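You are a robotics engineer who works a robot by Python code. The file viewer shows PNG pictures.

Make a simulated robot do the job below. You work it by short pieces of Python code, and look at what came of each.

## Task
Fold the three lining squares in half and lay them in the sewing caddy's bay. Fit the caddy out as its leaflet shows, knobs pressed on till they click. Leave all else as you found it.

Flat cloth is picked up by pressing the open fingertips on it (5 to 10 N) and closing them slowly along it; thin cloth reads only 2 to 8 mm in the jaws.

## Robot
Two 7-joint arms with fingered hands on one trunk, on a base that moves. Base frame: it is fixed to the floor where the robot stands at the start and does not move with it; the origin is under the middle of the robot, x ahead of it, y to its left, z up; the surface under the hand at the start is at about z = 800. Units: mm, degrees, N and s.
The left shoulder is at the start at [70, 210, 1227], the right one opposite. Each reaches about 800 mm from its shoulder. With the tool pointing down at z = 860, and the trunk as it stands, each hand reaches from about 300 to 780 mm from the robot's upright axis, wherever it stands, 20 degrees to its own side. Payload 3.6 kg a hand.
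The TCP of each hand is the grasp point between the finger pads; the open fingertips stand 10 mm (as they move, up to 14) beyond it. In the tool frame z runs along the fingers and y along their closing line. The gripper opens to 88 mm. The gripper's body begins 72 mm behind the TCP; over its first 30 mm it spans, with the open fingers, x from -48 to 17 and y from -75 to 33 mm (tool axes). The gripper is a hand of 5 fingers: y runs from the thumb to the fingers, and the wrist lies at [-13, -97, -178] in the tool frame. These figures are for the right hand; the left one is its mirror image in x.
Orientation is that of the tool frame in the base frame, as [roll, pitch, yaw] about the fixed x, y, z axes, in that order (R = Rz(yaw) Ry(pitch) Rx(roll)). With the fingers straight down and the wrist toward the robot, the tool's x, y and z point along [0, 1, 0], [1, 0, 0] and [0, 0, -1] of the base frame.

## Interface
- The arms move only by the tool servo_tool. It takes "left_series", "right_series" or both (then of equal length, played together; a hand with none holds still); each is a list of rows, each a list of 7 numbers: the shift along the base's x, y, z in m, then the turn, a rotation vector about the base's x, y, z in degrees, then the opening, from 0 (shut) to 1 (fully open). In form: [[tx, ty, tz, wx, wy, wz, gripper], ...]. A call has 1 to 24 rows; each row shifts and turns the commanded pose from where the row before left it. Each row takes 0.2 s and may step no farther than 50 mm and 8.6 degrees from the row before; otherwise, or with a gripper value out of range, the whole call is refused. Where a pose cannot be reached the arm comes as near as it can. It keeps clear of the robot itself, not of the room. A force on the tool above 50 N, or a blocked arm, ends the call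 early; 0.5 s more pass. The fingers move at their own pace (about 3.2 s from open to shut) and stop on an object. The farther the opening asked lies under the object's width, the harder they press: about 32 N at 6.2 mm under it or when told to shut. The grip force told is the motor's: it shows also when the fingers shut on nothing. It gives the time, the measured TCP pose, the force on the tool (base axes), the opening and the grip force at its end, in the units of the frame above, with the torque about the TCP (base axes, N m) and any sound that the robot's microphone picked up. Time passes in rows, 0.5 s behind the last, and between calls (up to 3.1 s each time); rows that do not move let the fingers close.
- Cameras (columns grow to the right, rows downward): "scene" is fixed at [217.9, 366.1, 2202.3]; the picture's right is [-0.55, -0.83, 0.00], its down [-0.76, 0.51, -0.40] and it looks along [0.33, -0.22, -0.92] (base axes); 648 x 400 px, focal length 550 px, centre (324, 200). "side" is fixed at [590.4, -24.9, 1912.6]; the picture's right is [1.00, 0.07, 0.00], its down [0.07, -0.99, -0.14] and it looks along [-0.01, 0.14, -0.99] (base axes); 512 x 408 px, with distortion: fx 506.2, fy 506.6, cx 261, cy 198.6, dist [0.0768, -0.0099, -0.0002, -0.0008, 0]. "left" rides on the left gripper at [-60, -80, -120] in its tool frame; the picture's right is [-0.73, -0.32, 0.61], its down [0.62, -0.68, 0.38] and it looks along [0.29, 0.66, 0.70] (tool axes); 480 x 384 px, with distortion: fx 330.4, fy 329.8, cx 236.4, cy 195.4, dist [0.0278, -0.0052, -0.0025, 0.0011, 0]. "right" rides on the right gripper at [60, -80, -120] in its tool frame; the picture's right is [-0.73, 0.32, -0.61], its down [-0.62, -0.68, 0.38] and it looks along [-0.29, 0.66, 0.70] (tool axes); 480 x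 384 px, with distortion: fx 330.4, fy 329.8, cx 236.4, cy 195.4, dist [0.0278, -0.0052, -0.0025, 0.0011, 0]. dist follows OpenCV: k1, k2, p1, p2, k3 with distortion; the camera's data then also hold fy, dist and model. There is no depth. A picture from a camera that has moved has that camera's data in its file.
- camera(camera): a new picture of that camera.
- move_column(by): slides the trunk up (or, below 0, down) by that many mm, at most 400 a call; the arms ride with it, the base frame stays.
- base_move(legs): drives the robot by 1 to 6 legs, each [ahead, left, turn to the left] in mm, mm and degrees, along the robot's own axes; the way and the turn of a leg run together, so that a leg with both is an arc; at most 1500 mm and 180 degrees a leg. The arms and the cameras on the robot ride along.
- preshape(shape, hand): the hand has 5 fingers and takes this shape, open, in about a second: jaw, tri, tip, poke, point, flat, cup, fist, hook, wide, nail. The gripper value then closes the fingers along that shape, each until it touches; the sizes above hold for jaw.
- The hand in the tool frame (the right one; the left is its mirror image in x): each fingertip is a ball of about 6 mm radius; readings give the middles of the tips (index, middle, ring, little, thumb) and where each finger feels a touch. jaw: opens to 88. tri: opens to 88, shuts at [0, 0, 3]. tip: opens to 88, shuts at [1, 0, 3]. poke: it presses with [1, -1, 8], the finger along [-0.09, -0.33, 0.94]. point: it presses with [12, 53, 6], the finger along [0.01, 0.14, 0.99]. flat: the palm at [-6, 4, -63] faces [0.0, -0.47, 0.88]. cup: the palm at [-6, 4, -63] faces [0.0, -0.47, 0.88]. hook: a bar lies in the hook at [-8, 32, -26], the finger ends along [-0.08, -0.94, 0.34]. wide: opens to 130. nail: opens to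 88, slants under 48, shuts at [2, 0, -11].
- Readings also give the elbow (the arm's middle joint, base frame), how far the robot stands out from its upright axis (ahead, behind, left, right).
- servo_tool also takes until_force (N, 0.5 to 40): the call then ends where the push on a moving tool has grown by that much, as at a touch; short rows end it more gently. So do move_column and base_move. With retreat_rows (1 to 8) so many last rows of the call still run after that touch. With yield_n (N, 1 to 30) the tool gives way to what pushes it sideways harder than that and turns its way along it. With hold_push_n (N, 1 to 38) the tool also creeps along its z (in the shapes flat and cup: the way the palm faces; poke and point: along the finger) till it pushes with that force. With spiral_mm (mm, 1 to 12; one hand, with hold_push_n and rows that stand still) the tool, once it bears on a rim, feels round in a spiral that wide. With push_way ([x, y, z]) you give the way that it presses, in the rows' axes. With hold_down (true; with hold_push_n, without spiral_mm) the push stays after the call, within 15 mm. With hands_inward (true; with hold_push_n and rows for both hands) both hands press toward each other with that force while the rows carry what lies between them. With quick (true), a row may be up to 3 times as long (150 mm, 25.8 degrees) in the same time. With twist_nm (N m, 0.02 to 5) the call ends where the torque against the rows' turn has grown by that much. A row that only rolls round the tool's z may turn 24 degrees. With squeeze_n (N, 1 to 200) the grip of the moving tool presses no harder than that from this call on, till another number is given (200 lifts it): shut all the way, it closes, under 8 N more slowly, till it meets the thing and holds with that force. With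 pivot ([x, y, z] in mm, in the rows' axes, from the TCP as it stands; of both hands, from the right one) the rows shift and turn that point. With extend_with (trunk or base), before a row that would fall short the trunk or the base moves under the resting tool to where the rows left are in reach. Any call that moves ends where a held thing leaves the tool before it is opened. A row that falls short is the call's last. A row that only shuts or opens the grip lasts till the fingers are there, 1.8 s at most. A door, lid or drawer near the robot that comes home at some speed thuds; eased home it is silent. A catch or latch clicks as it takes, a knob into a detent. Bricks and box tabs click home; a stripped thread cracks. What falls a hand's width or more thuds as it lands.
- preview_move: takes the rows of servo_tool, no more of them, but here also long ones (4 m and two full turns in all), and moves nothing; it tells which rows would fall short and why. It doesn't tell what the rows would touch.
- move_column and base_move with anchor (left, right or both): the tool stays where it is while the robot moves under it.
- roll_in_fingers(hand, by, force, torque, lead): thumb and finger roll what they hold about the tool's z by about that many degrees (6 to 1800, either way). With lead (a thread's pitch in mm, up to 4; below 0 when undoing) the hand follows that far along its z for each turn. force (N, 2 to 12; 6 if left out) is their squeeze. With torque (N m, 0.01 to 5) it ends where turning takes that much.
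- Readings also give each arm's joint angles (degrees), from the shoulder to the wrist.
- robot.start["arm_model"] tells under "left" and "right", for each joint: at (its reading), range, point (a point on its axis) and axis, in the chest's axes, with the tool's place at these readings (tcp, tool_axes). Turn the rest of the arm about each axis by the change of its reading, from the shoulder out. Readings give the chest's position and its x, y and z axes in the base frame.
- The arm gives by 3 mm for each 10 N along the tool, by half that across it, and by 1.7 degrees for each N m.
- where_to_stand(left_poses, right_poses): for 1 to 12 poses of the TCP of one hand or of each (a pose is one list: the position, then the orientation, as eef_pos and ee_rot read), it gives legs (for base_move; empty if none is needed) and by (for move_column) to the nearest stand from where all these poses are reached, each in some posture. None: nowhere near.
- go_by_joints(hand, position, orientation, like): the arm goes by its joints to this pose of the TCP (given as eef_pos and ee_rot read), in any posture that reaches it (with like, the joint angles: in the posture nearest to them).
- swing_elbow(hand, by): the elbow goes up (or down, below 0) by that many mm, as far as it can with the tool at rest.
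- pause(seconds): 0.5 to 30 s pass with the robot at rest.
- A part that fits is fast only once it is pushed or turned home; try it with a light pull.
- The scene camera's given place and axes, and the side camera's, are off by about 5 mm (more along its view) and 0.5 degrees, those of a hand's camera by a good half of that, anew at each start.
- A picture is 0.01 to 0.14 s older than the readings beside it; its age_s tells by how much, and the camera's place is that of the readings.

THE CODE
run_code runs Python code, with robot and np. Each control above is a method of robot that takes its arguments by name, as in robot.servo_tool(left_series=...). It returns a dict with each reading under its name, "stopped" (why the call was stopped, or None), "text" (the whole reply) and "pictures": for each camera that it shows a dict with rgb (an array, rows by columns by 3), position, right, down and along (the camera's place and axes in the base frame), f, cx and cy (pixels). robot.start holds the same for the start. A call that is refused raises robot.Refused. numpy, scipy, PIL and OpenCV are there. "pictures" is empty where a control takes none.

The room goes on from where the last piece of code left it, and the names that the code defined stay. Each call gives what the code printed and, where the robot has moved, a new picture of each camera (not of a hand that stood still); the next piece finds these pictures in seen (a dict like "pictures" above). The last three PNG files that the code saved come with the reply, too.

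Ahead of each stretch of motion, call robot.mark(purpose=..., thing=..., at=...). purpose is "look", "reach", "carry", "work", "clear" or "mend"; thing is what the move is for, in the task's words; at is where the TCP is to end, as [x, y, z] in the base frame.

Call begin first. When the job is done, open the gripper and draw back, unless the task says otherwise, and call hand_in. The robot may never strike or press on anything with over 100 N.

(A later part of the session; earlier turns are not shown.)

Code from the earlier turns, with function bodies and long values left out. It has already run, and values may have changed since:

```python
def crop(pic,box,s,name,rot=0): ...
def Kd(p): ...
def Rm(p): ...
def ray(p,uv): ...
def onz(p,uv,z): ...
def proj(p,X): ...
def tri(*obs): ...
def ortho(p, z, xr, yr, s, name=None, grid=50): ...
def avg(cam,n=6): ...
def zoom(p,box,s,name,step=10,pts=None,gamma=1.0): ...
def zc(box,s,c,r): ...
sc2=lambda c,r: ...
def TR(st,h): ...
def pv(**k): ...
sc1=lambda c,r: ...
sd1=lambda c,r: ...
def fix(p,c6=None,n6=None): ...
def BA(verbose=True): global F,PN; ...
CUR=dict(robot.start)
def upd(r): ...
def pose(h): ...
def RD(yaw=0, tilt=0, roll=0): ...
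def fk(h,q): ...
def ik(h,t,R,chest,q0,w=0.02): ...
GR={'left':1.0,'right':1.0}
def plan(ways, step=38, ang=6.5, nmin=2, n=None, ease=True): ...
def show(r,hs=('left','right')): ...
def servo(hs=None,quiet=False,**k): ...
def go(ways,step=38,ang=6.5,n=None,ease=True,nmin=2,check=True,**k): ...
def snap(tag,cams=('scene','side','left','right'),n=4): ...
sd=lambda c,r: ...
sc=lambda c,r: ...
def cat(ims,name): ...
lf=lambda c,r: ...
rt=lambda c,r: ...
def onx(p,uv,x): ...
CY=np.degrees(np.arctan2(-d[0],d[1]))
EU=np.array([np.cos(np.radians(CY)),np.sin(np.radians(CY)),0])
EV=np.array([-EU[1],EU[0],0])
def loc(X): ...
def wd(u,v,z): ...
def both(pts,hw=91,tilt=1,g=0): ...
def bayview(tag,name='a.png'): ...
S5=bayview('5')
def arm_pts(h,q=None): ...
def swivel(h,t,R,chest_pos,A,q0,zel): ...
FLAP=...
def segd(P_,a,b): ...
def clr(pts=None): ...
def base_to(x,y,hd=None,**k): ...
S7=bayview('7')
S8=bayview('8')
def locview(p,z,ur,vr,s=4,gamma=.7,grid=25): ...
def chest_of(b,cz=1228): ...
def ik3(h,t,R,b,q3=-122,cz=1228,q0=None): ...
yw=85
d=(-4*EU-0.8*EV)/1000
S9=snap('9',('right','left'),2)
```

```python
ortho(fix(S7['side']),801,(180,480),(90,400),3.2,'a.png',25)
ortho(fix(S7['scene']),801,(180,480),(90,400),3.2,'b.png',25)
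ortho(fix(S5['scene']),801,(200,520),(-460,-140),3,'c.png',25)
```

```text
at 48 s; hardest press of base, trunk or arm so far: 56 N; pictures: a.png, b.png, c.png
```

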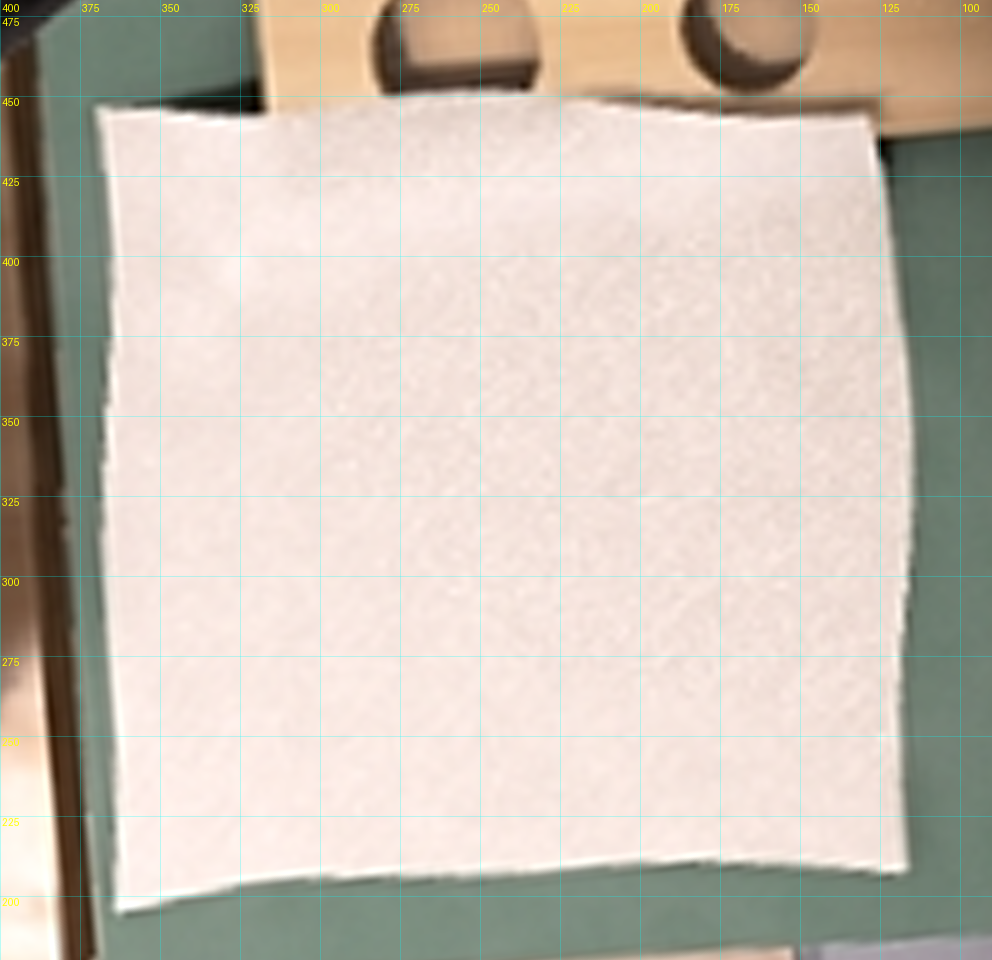

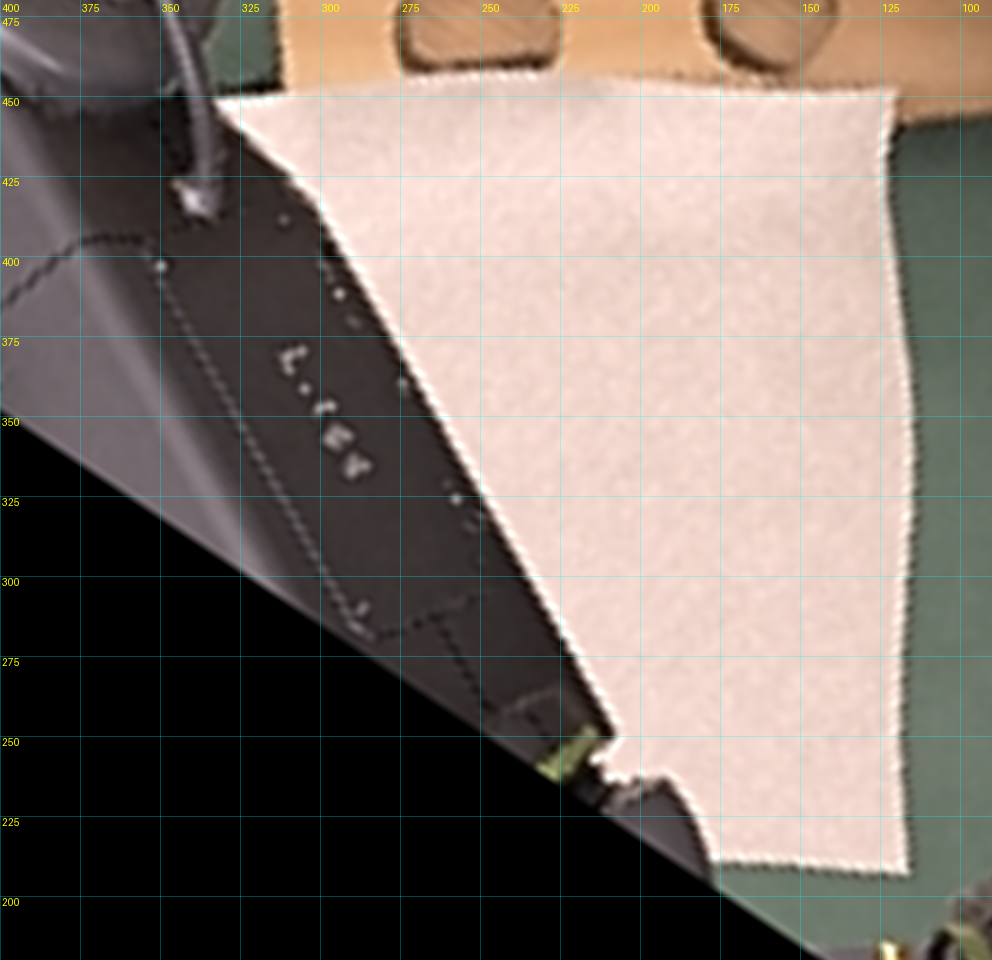

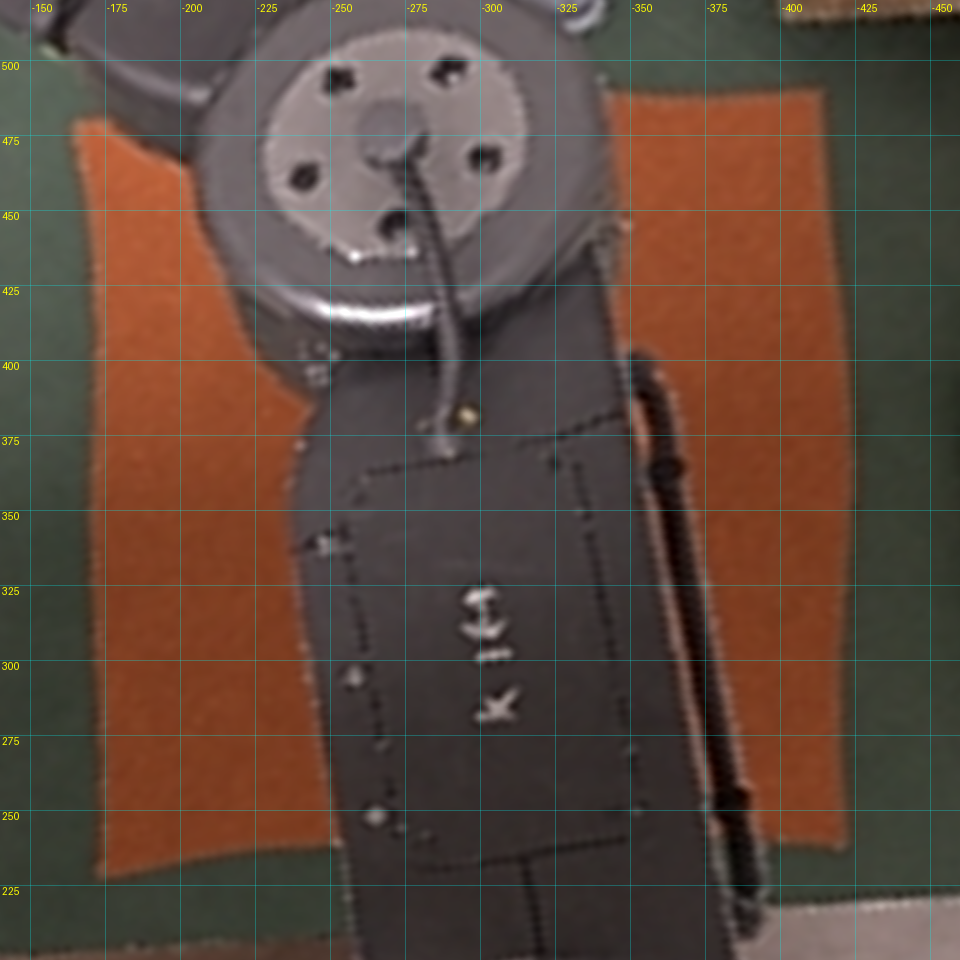

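```python
_plan=plan
def plan(ways,step=38,ang=6.5,nmin=2,n=None,ease=True):
    out=_plan(ways,step,ang,nmin,n,ease)
    for h in ways:   # the opening jumps to its next value; the fingers go at their own pace
        rows=out[h+'_series']; tg=[GR[h]]+[a[2] for a in ways[h] if len(a)>2 and a[2] is not None]; k=0; prev=GR[h]
        vals=[v for i,v in enumerate(tg) if i==0 or v!=tg[i-1]]
        for r_ in rows:
            g=r_[6]
            while k<len(vals)-1 and abs(g-vals[k])>1e-9 and (abs(prev-vals[k])<1e-9 or (prev-vals[k])*(g-vals[k])<0): k+=1; break
            prev=g; r_[6]=float(vals[k])
        rows[-1][6]=float(vals[-1])
    return out
robot.mark(purpose='clear',thing='pink lining square',at=[520,90,935])
t,R=pose('right')
r=go({'right':[(t+[0,0,40],None,1),((585,160,915),RD(CY+55,1),.45),((520,75,935),RD(2,.8),.45)]})
S10=bayview('10')
robot.mark(purpose='reach',thing='cream lining square',at=[329,300,815])
r=base_to(-25,55)
if r['stopped'] is None:
    r=go({'left':[((350,265,960),RD(2,3),.45),((331,298,860),RD(2,.8),.45),((329,300,820),None,.45)],
          'right':[((365,110,900),RD(2,.8),.45),((336,144,850),None,.45),((334,146,820),None,.45)]})
    print('clearance',clr(),CUR['left_fingertips'],CUR['right_fingertips'])
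```

```text
t 52.7 stopped: None chest [92.8, 28.8, 1225.3] base [92.4, 31.3, 5.7]
  right [519.9, 75.2, 934.5] [179.3, 0.0, 92.1] F [0.3, 0.0, 1.1] M [-0.01, 0.1, 0.0] w 38.9 gf 0.0 elb [488.0, -195.0, 1243.0] q [95.8, 14.4, -117.9, 119.6, 45.6, -80.9, 120.7]
   right joints allow a turn about the tool's z of : [90.0, -80.0]
   hardest press of base, trunk or arm so far : 56 N
   stops so far : 1
t 54.4 stopped: None chest [-27.1, 52.7, 1225.4] base [-27.7, 50.4, 5.8]
  left [384.9, 251.8, 1077.2] [171.7, -0.1, 94.9] F [0.2, -0.2, -0.5] M [0.04, -0.01, 0.02] w 32.8 gf 0.1 elb [172.0, 521.0, 1311.0] q [119.7, 55.2, -118.0, 143.6, 50.5, -74.3, 95.4]
  right [399.6, 99.2, 935.5] [179.2, 0.0, 92.1] F [-0.5, 1.3, 0.6] M [-0.16, -0.01, -0.09] w 38.9 gf 0.0 elb [370.0, -171.0, 1243.0] q [95.8, 14.4, -117.9, 119.8, 45.5, -81.0, 120.8]
   hardest press of base, trunk or arm so far : 56 N
   stops so far : 1
PREVIEW {'left hand would fall short': 'row 2 (row 2: joint 4 at its end (1 is at the shoulder); short by 32.0 mm and 1.0 degrees; another posture of the arm reaches the last pose; with extend_with the robot looks for a place from which the rows are in reach)'}
Traceback (most recent call last):
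  File "code40", line 21, in <module>
    r=go({'left':[((350,265,960),RD(2,3),.45),((331,298,860),RD(2,.8),.45),((329,300,820),None,.45)],
  File "code10", line 71, in go
    if bad: print('PREVIEW',bad); raise RuntimeError('falls short')
                                  ^^^^^^^^^^^^^^^^^^^^^^^^^^^^^^^^^
RuntimeError: falls short
at 54 s; hardest press of base, trunk or arm so far: 56 N; pictures: scene, right, left, side, a.png
```

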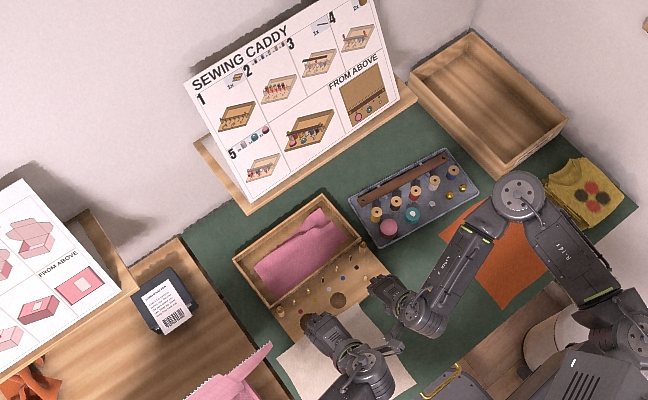

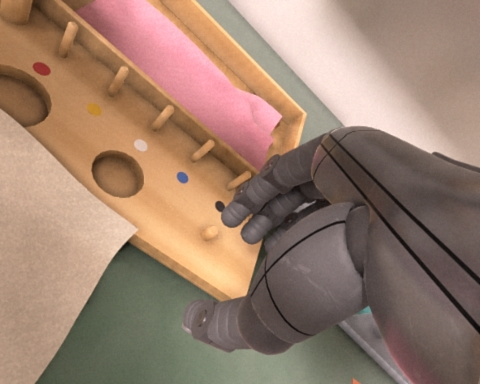

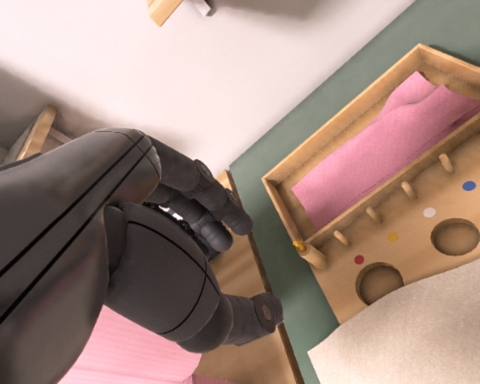

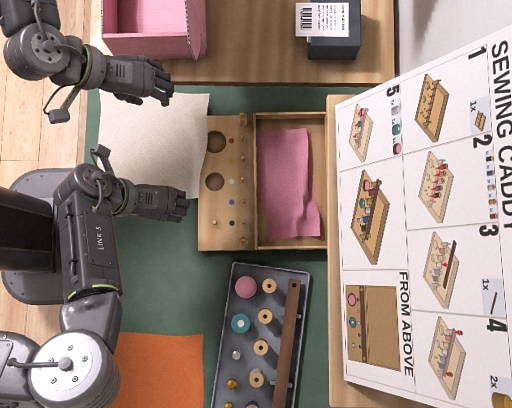

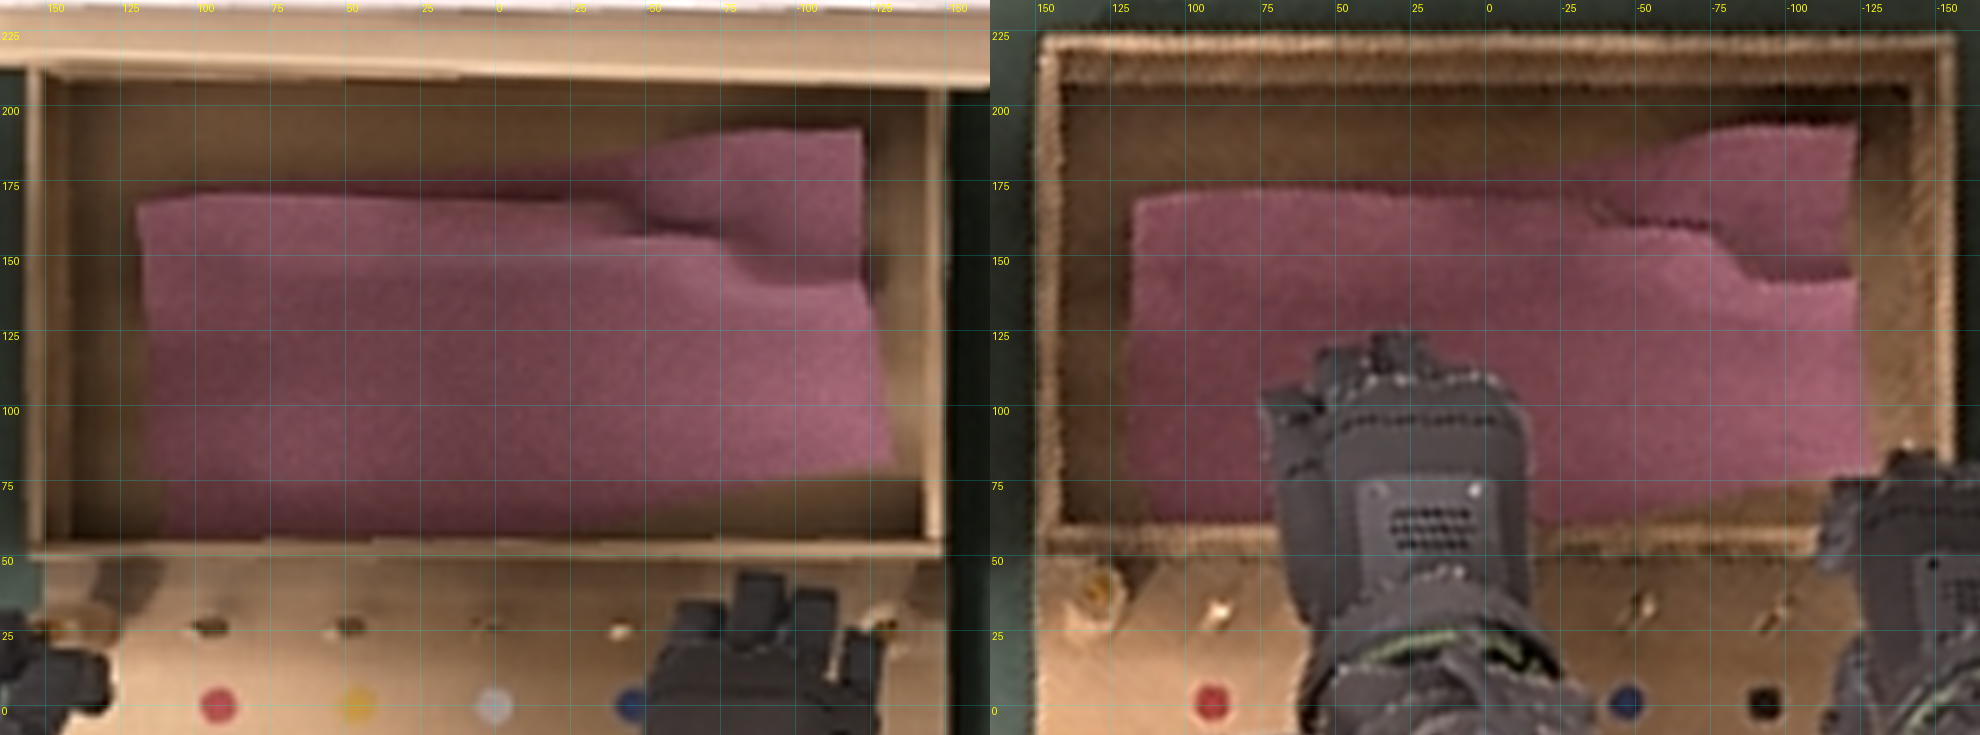

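```python
S11=snap('11',n=3)
cat([zoom(S11['side'],(150,0,220,90),8,None,10),zoom(S11['scene'],(200,320,300,400),8,None,10)],'a.png')
robot.mark(purpose='reach',thing='cream lining square',at=[329,300,815])
r=go({'left':[((392,256,1000),RD(3,4),.45),((372,275,915),RD(2,.8),.45),((333,298,850),None,.45),((329,300,820),None,.45)],
      'right':[((385,100,915),RD(2,.8),.45),((360,115,880),None,.45),((336,143,845),None,.45),((334,146,820),None,.45)]})
print('clearance',clr(),CUR['left_fingertips'],CUR['right_fingertips'])
```

```text
t 56.9 stopped: None chest [-25.6, 53.0, 1225.1] base [-27.8, 50.5, 5.8]
  left [330.5, 299.7, 819.0] [179.0, 0.0, 91.9] F [0.1, -0.2, 0.0] M [0.03, 0.01, 0.02] w 39.8 gf 0.0 elb [152.0, 538.0, 1160.0] q [73.3, 60.6, -125.3, 128.6, 3.2, -60.1, 101.9]
  right [335.4, 145.9, 819.2] [179.3, 0.0, 92.2] F [0.5, -0.1, 0.7] M [0.0, 0.1, 0.02] w 38.9 gf 0.1 elb [356.0, -73.0, 1172.0] q [83.4, -4.9, -130.4, 107.8, 38.0, -80.9, 137.5]
   left joints allow a turn about the tool's z of : [50.0, -20.0]
   right joints allow a turn about the tool's z of : [40.0, -230.0]
   hardest press of base, trunk or arm so far : 56 N
   stops so far : 1
clearance 184.0 [[-4.9, 26.7, 2.2], [9.1, 26.4, 2.7], [22.7, 25.7, 0.3], [36.2, 28.7, -9.8], [-0.5, -26.4, 2.2]] [[5.1, 26.2, 3.0], [-8.8, 25.9, 3.7], [-23.5, 26.9, -0.3], [-36.2, 28.1, -9.7], [-0.3, -26.5, 3.1]]
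at 57 s; hardest press of base, trunk or arm so far: 56 N; pictures: scene, right, left, side, a.png
```

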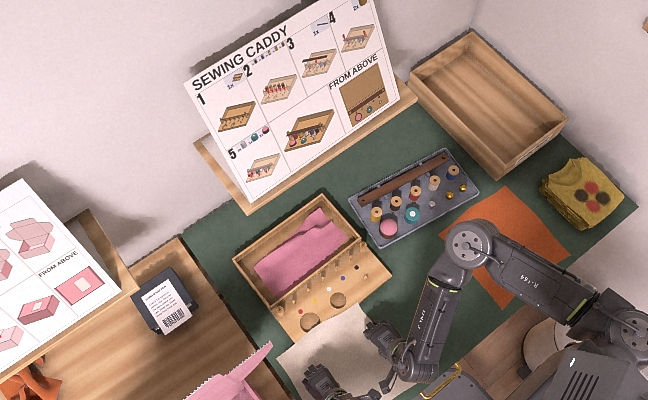

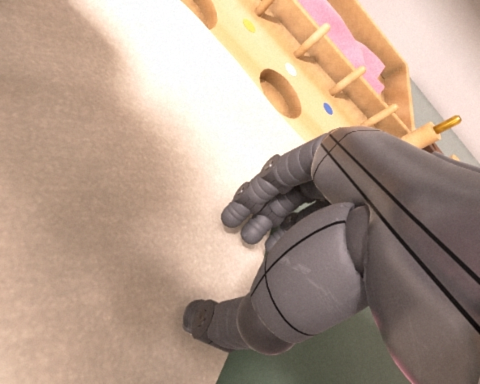

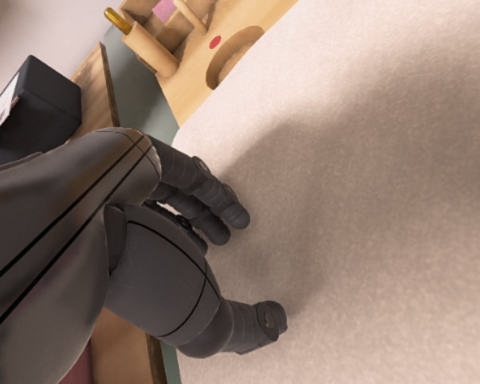

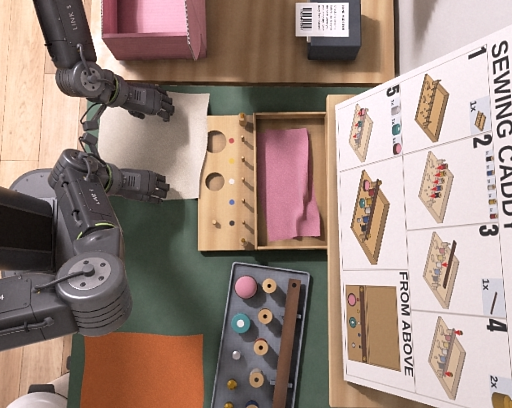

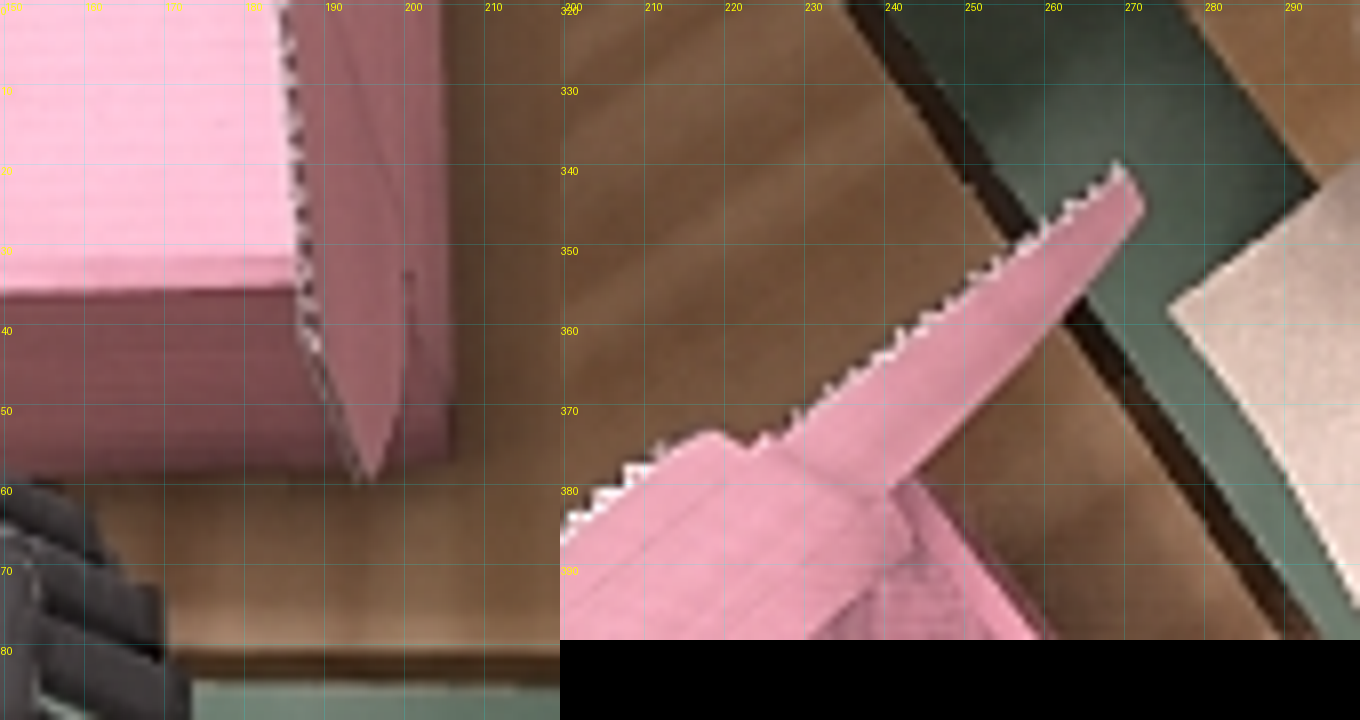

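```python
print('flap top',tri((fix(S11['side']),(189,43)),(fix(S11['scene']),(269,339.7))),tri((fix(S11['side']),(196,59)),(fix(S11['scene']),(272.5,345.5))))
robot.mark(purpose='work',thing='cream lining square',at=[330,300,809])
rows=[[0,0,-.005,0,0,0,.45]]+[[0,0,0,0,0,0,.45]]*7
r=servo(left_series=rows,right_series=rows,hold_push_n=7)
rows=[[0,0,0,0,0,0,0]]*3
r=servo(left_series=rows,right_series=rows,hold_push_n=7)
print(CUR['left_fingertips'],CUR['right_fingertips'])
S12=snap('12',n=2)
ortho(fix(S12['side']),801,(180,480),(90,400),3.2,'a.png',25)
cat([zoom(S12['left'],(160,0,480,384),2.5,None,0,gamma=1.2),zoom(S12['right'],(0,0,320,384),2.5,None,0,gamma=1.2)],'b.png')
```

```text
flap top (array([ 439.8,  360.1, 1075.1]), array([0.9, 0.9])) (array([ 441.1,  361.2, 1002.9]), array([1.3, 1.3]))
t 58.7 stopped: None chest [-26.3, 52.5, 1225.1] base [-27.8, 50.4, 5.8]
  left [330.9, 299.2, 810.5] [179.4, 0.0, 91.9] F [0.3, 0.9, 5.5] M [-0.01, 0.17, -0.03] w 39.8 gf 0.0 elb [155.0, 535.0, 1155.0] q [72.1, 59.7, -125.0, 127.0, 2.8, -59.3, 102.4]
  right [335.4, 145.4, 810.5] [179.5, 0.0, 92.1] F [0.4, 0.2, 6.7] M [-0.12, 0.25, -0.02] w 39.3 gf 0.0 elb [355.0, -73.0, 1165.0] q [82.2, -4.9, -130.9, 106.4, 37.2, -80.2, 137.3]
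   left_mean force : [0.32, 0.67, 5.95]
   right_mean force : [0.74, 0.48, 4.72]
   left joints allow a turn about the tool's z of : [50.0, -40.0]
   right joints allow a turn about the tool's z of : [50.0, -230.0]
   hardest press of base, trunk or arm so far : 56 N
   stops so far : 1
t 61.6 stopped: None chest [-26.8, 52.3, 1225.2] base [-27.8, 50.5, 5.8]
  left [330.7, 298.9, 809.7] [179.0, 0.1, 92.0] F [-4.2, -1.6, 4.5] M [-0.01, 0.01, 0.01] w 0.0 gf 31.9 elb [154.0, 535.0, 1154.0] q [71.5, 59.7, -124.7, 126.8, 2.2, -59.4, 102.7]
  right [334.7, 145.6, 809.5] [179.4, 0.0, 92.1] F [-0.4, 0.2, 6.3] M [-0.06, 0.25, 0.01] w 0.0 gf 31.6 elb [354.0, -72.0, 1164.0] q [81.9, -5.0, -131.0, 106.2, 36.9, -80.3, 137.4]
   left_mean force : [-0.63, 0.06, 4.11]
   right_mean force : [-0.48, 0.45, 5.49]
   left joints allow a turn about the tool's z of : [50.0, -40.0]
   right joints allow a turn about the tool's z of : [50.0, -230.0]
   hardest press of base, trunk or arm so far : 56 N
   stops so far : 1
[[-5.7, 1.1, 3.1], [9.2, -3.7, 2.1], [22.6, -0.6, 1.5], [35.3, -0.4, -10.2], [-1.7, -7.5, 0.5]] [[4.7, -1.8, 2.3], [-9.1, -2.9, 2.6], [-23.1, -2.3, 0.1], [-35.2, -0.1, -10.1], [0.6, -11.4, 2.0]]
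at 62 s; hardest press of base, trunk or arm so far: 56 N; pictures: scene, right, left, side, a.png, b.png
```

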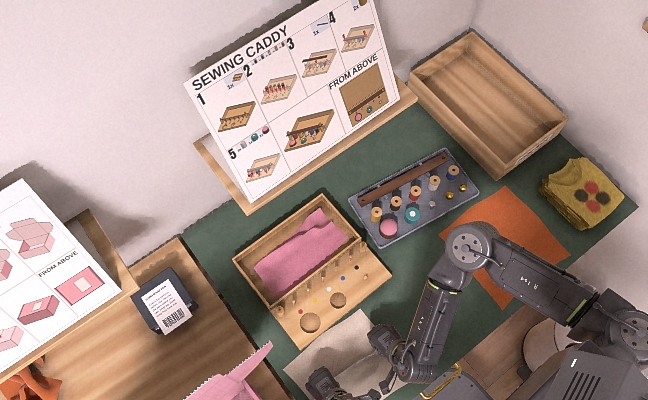

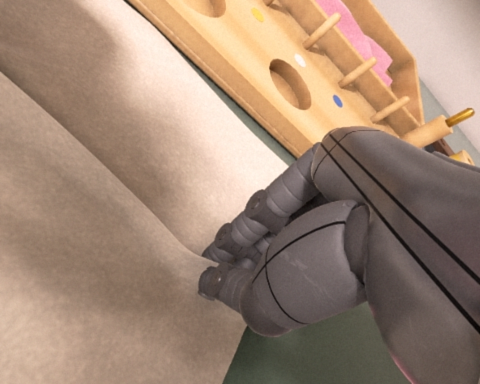

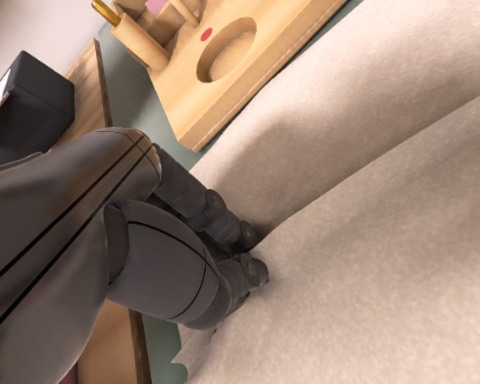

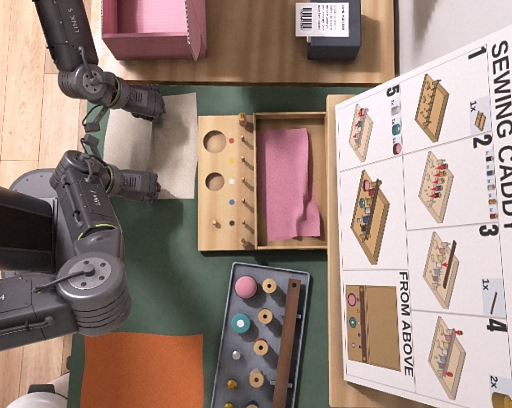

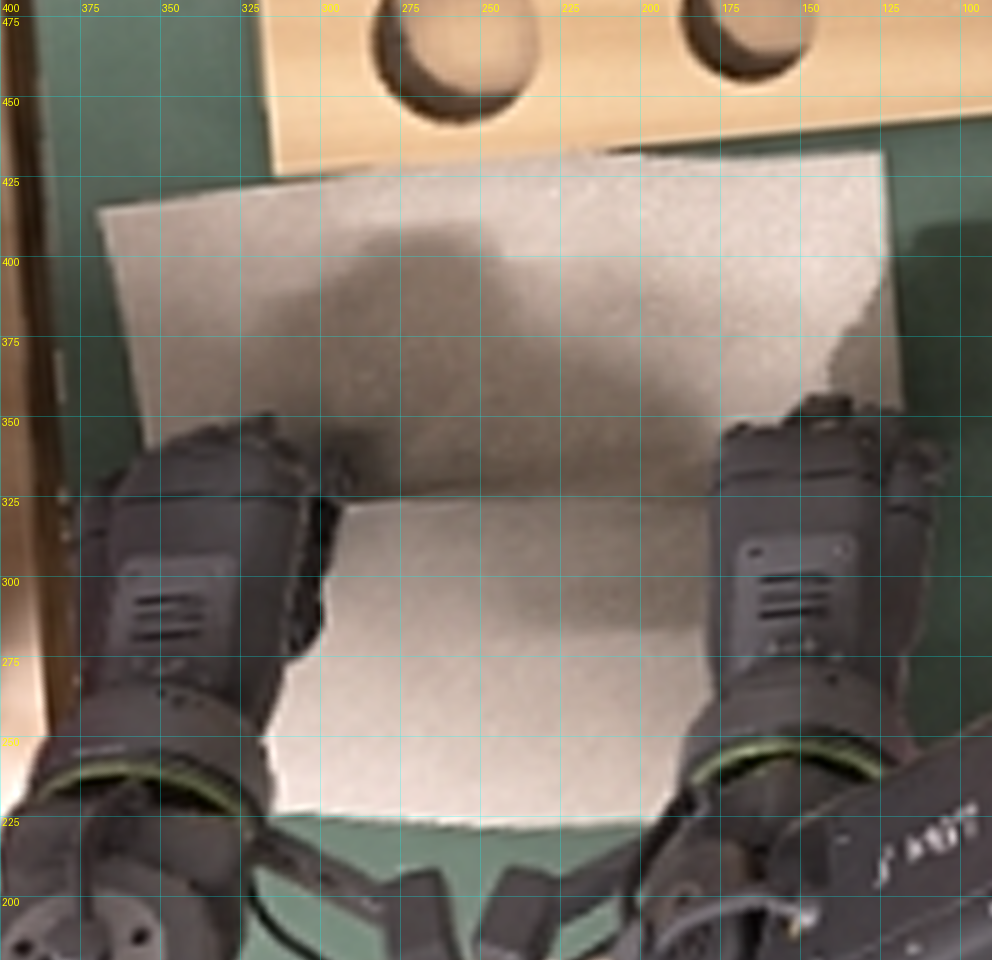

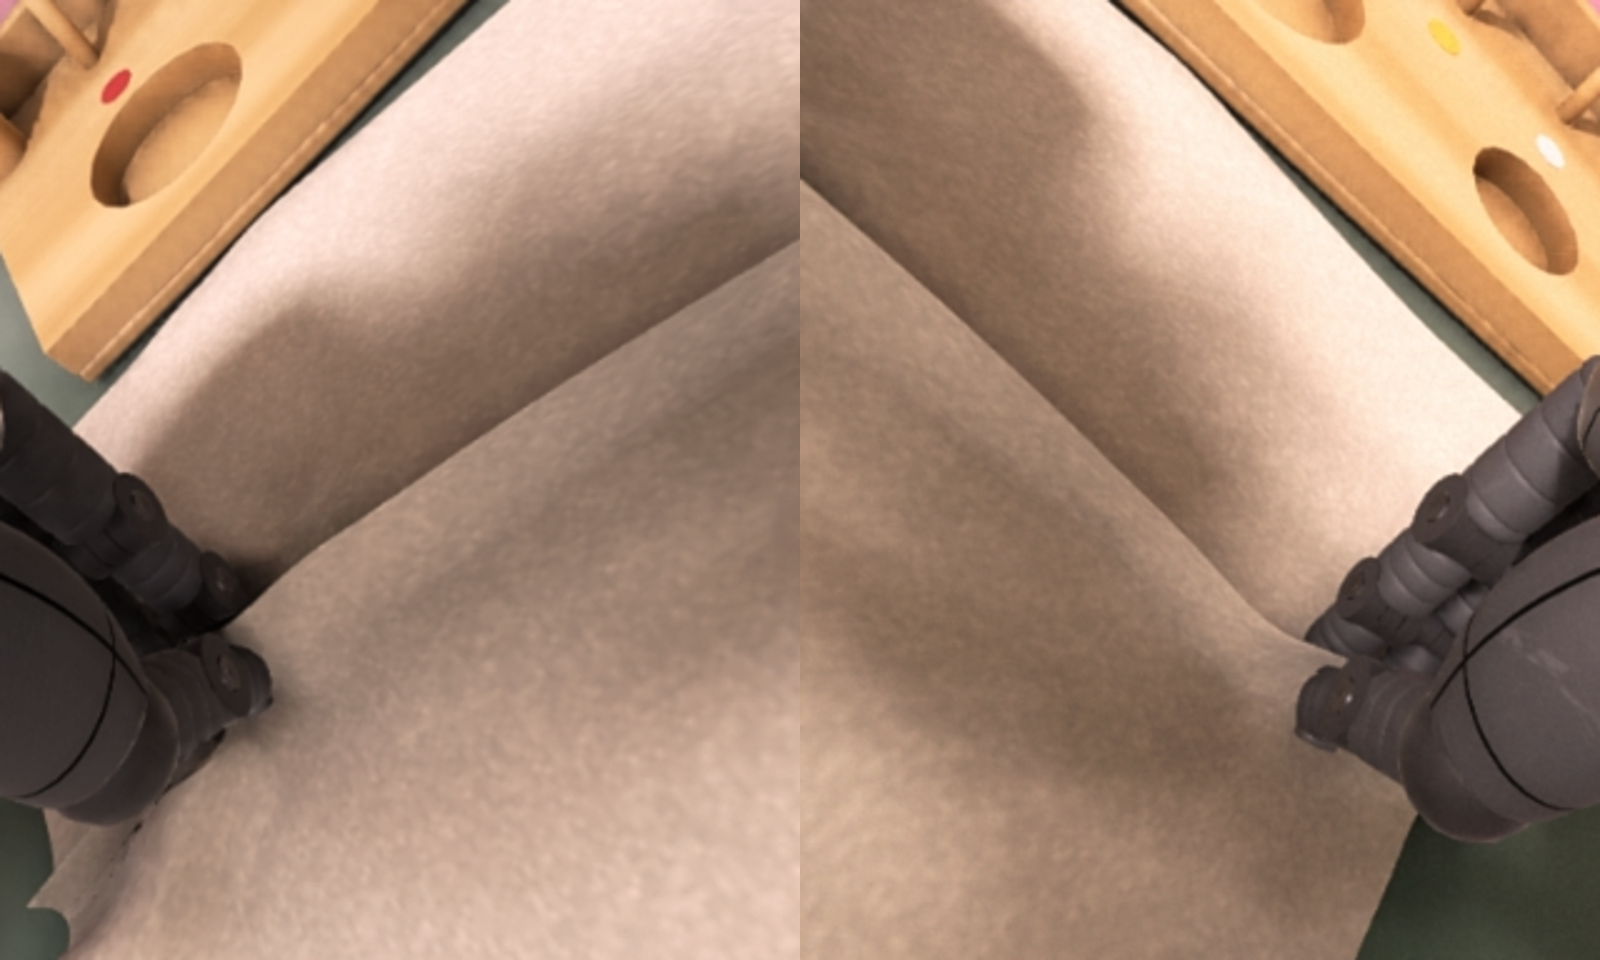

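```python
FLAP[:,0]=440; FLAP[:,1]+=13
print(CUR['trunk travel left (down, up)'])
robot.mark(purpose='work',thing='cream lining square',at=[331,299,975])
r=upd(robot.move_column(by=165)); show(r)
S13=snap('13',n=2)
cat([zoom(S13['left'],(160,0,480,384),2.5,None,0,gamma=1),zoom(S13['right'],(0,0,320,384),2.5,None,0,gamma=1)],'b.png')
cz=CUR['chest position'][2]
path=[(-45,970),(10,948),(72,925),(125,870),(168,830)]
for b in [(140,60,5.8),(150,70,5.8),(165,70,5.8),(165,90,5.8)]:
  for q3 in (-122,-135):
    cl=[float(clr(ik3('left',wd(u,57,z),RD(CY),b,q3,cz)[2])) for u,z in path]
    ql,el,pl=ik3('left',wd(168,57,830),RD(CY),b,q3,cz); qr,er,_=ik3('right',wd(168,-97,830),RD(CY),b,-120,cz)
    print(cz,b,cl,ql.round(0),round(el,1),pl[3],qr.round(0),round(er,1))
```

```text
[-761.0, 179.0]
t 64.6 stopped: None chest [-25.1, 53.2, 1390.7] base [-27.8, 50.5, 5.8]
  left [330.8, 300.1, 970.9] [179.2, 0.1, 92.0] F [-0.2, -1.3, -1.0] M [0.03, -0.07, 0.01] w 0.0 gf 31.9 elb [155.0, 534.0, 1318.0] q [71.3, 59.4, -125.2, 126.3, 1.6, -59.2, 103.2]
  right [336.3, 145.7, 972.1] [179.4, 0.0, 92.1] F [0.6, 1.4, 1.0] M [-0.04, 0.15, -0.03] w 0.0 gf 32.1 elb [354.0, -72.0, 1328.0] q [81.7, -5.1, -131.4, 105.9, 36.7, -80.1, 137.6]
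   hardest press of base, trunk or arm so far : 56 N
   stops so far : 1
1390.7 (140, 60, 5.8) [125.0, 114.0, 105.0, 95.0, 92.0] [  60.   17. -122.   58.   20.  -33.  104.] 0.0 [ 430.8  365.  1228. ] [  57.    3. -120.   48.   26.  -39.  101.] 0.0
1390.7 (140, 60, 5.8) [143.0, 125.0, 119.0, 113.0, 113.0] [  65.   13. -135.   58.   22.  -31.  115.] 0.0 [ 446.3  349.7 1245.3] [  57.    3. -120.   48.   26.  -39.  101.] 0.0
1390.7 (150, 70, 5.8) [135.0, 111.0, 104.0, 96.0, 94.0] [  60.   17. -122.   61.   18.  -36.  106.] 0.0 [ 440.3  376.  1227.8] [  58.    6. -120.   54.   23.  -41.  103.] 0.0
1390.7 (150, 70, 5.8) [143.0, 123.0, 119.0, 114.0, 116.0] [  65.   13. -135.   61.   20.  -34.  117.] 0.0 [ 456.8  359.7 1246.2] [  58.    6. -120.   54.   23.  -41.  103.] 0.0
1390.7 (165, 70, 5.8) [142.0, 108.0, 103.0, 97.0, 97.0] [  60.   19. -122.   66.   16.  -39.  108.] 0.0 [ 451.8  385.9 1228.5] [  58.    8. -120.   59.   21.  -44.  106.] 0.0
1390.7 (165, 70, 5.8) [142.0, 121.0, 118.0, 115.0, 120.0] [  66.   15. -135.   66.   17.  -36.  119.] 0.0 [ 470.3  368.5 1248.2] [  58.    8. -120.   59.   21.  -44.  106.] 0.0
1390.7 (165, 90, 5.8) [141.0, 105.0, 103.0, 97.0, 97.0] [  60.   16. -122.   65.   17.  -40.  108.] 0.0 [ 455.2  392.7 1225.9] [  58.   11. -120.   62.   19.  -44.  107.] 0.0
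1390.7 (165, 90, 5.8) [141.0, 121.0, 119.0, 116.0, 120.0] [  65.   12. -135.   65.   19.  -38.  119.] 0.0 [ 473.1  375.  1246. ] [  58.   11. -120.   62.   19.  -44.  107.] 0.0
at 65 s; hardest press of base, trunk or arm so far: 56 N; pictures: scene, right, left, side, b.png
```

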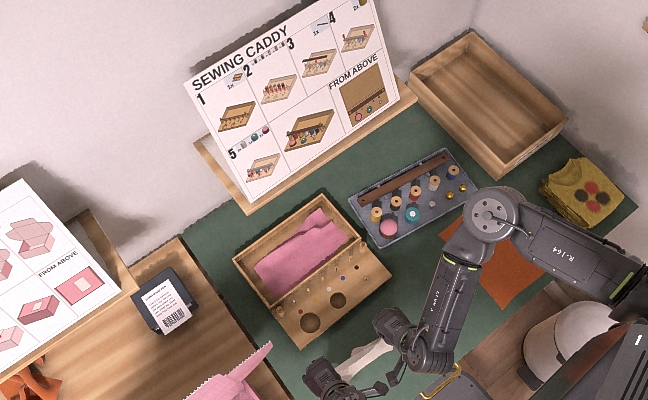

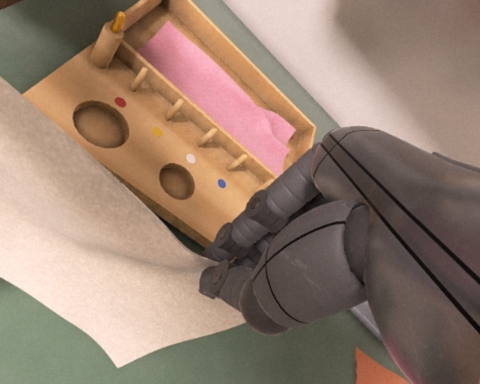

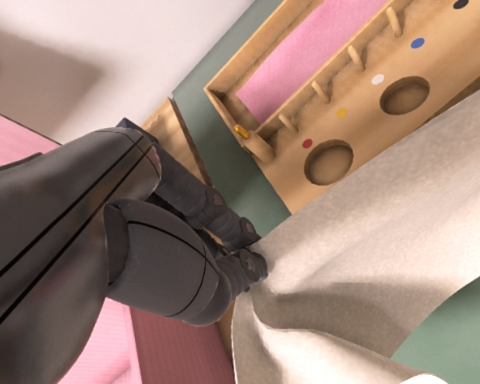

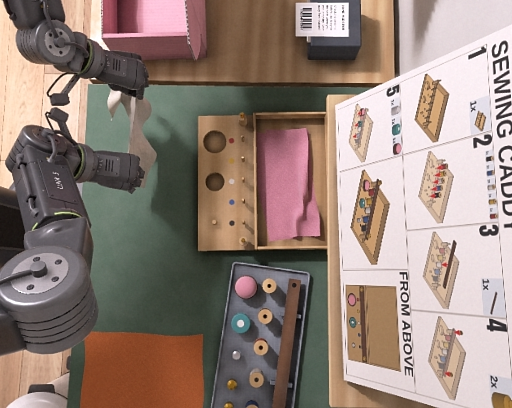

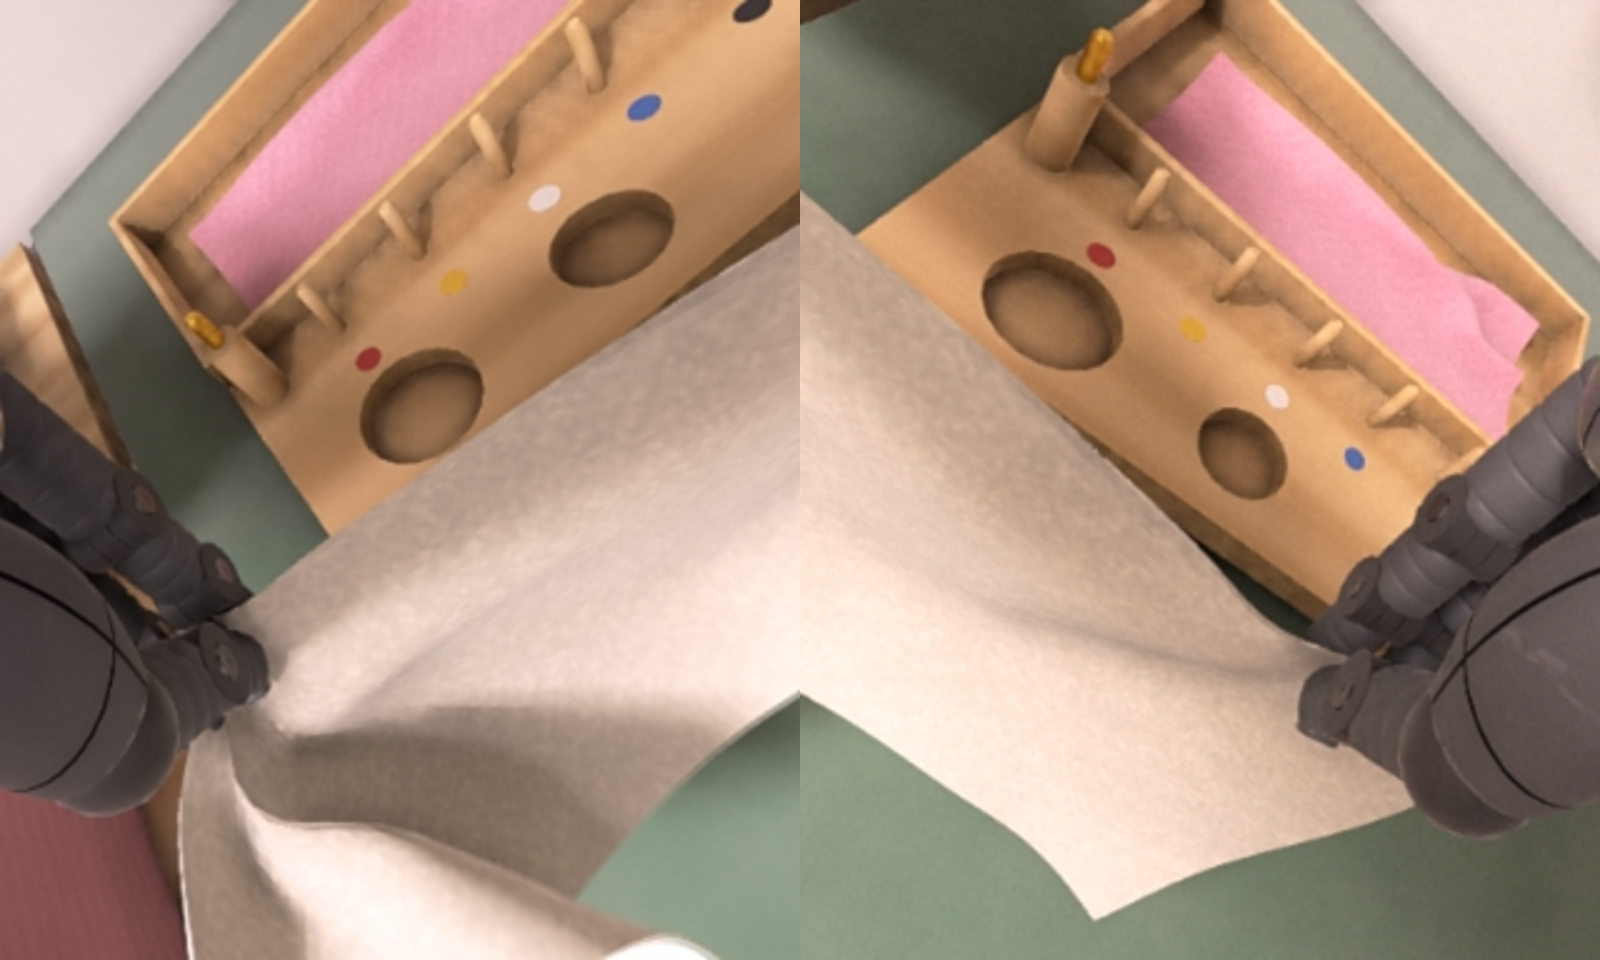

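```python
S13=snap('13',n=4)
cat([zoom(S13['side'],(90,60,180,210),6,None,10,gamma=1.2),zoom(S13['scene'],(300,310,420,400),8,None,10,gamma=1.2)],'a.png')
zoom(S13['left'],(160,160,480,384),4,'b.png',20,gamma=1.3)
```

```text
at 65 s; hardest press of base, trunk or arm so far: 56 N; pictures: a.png, b.png
```

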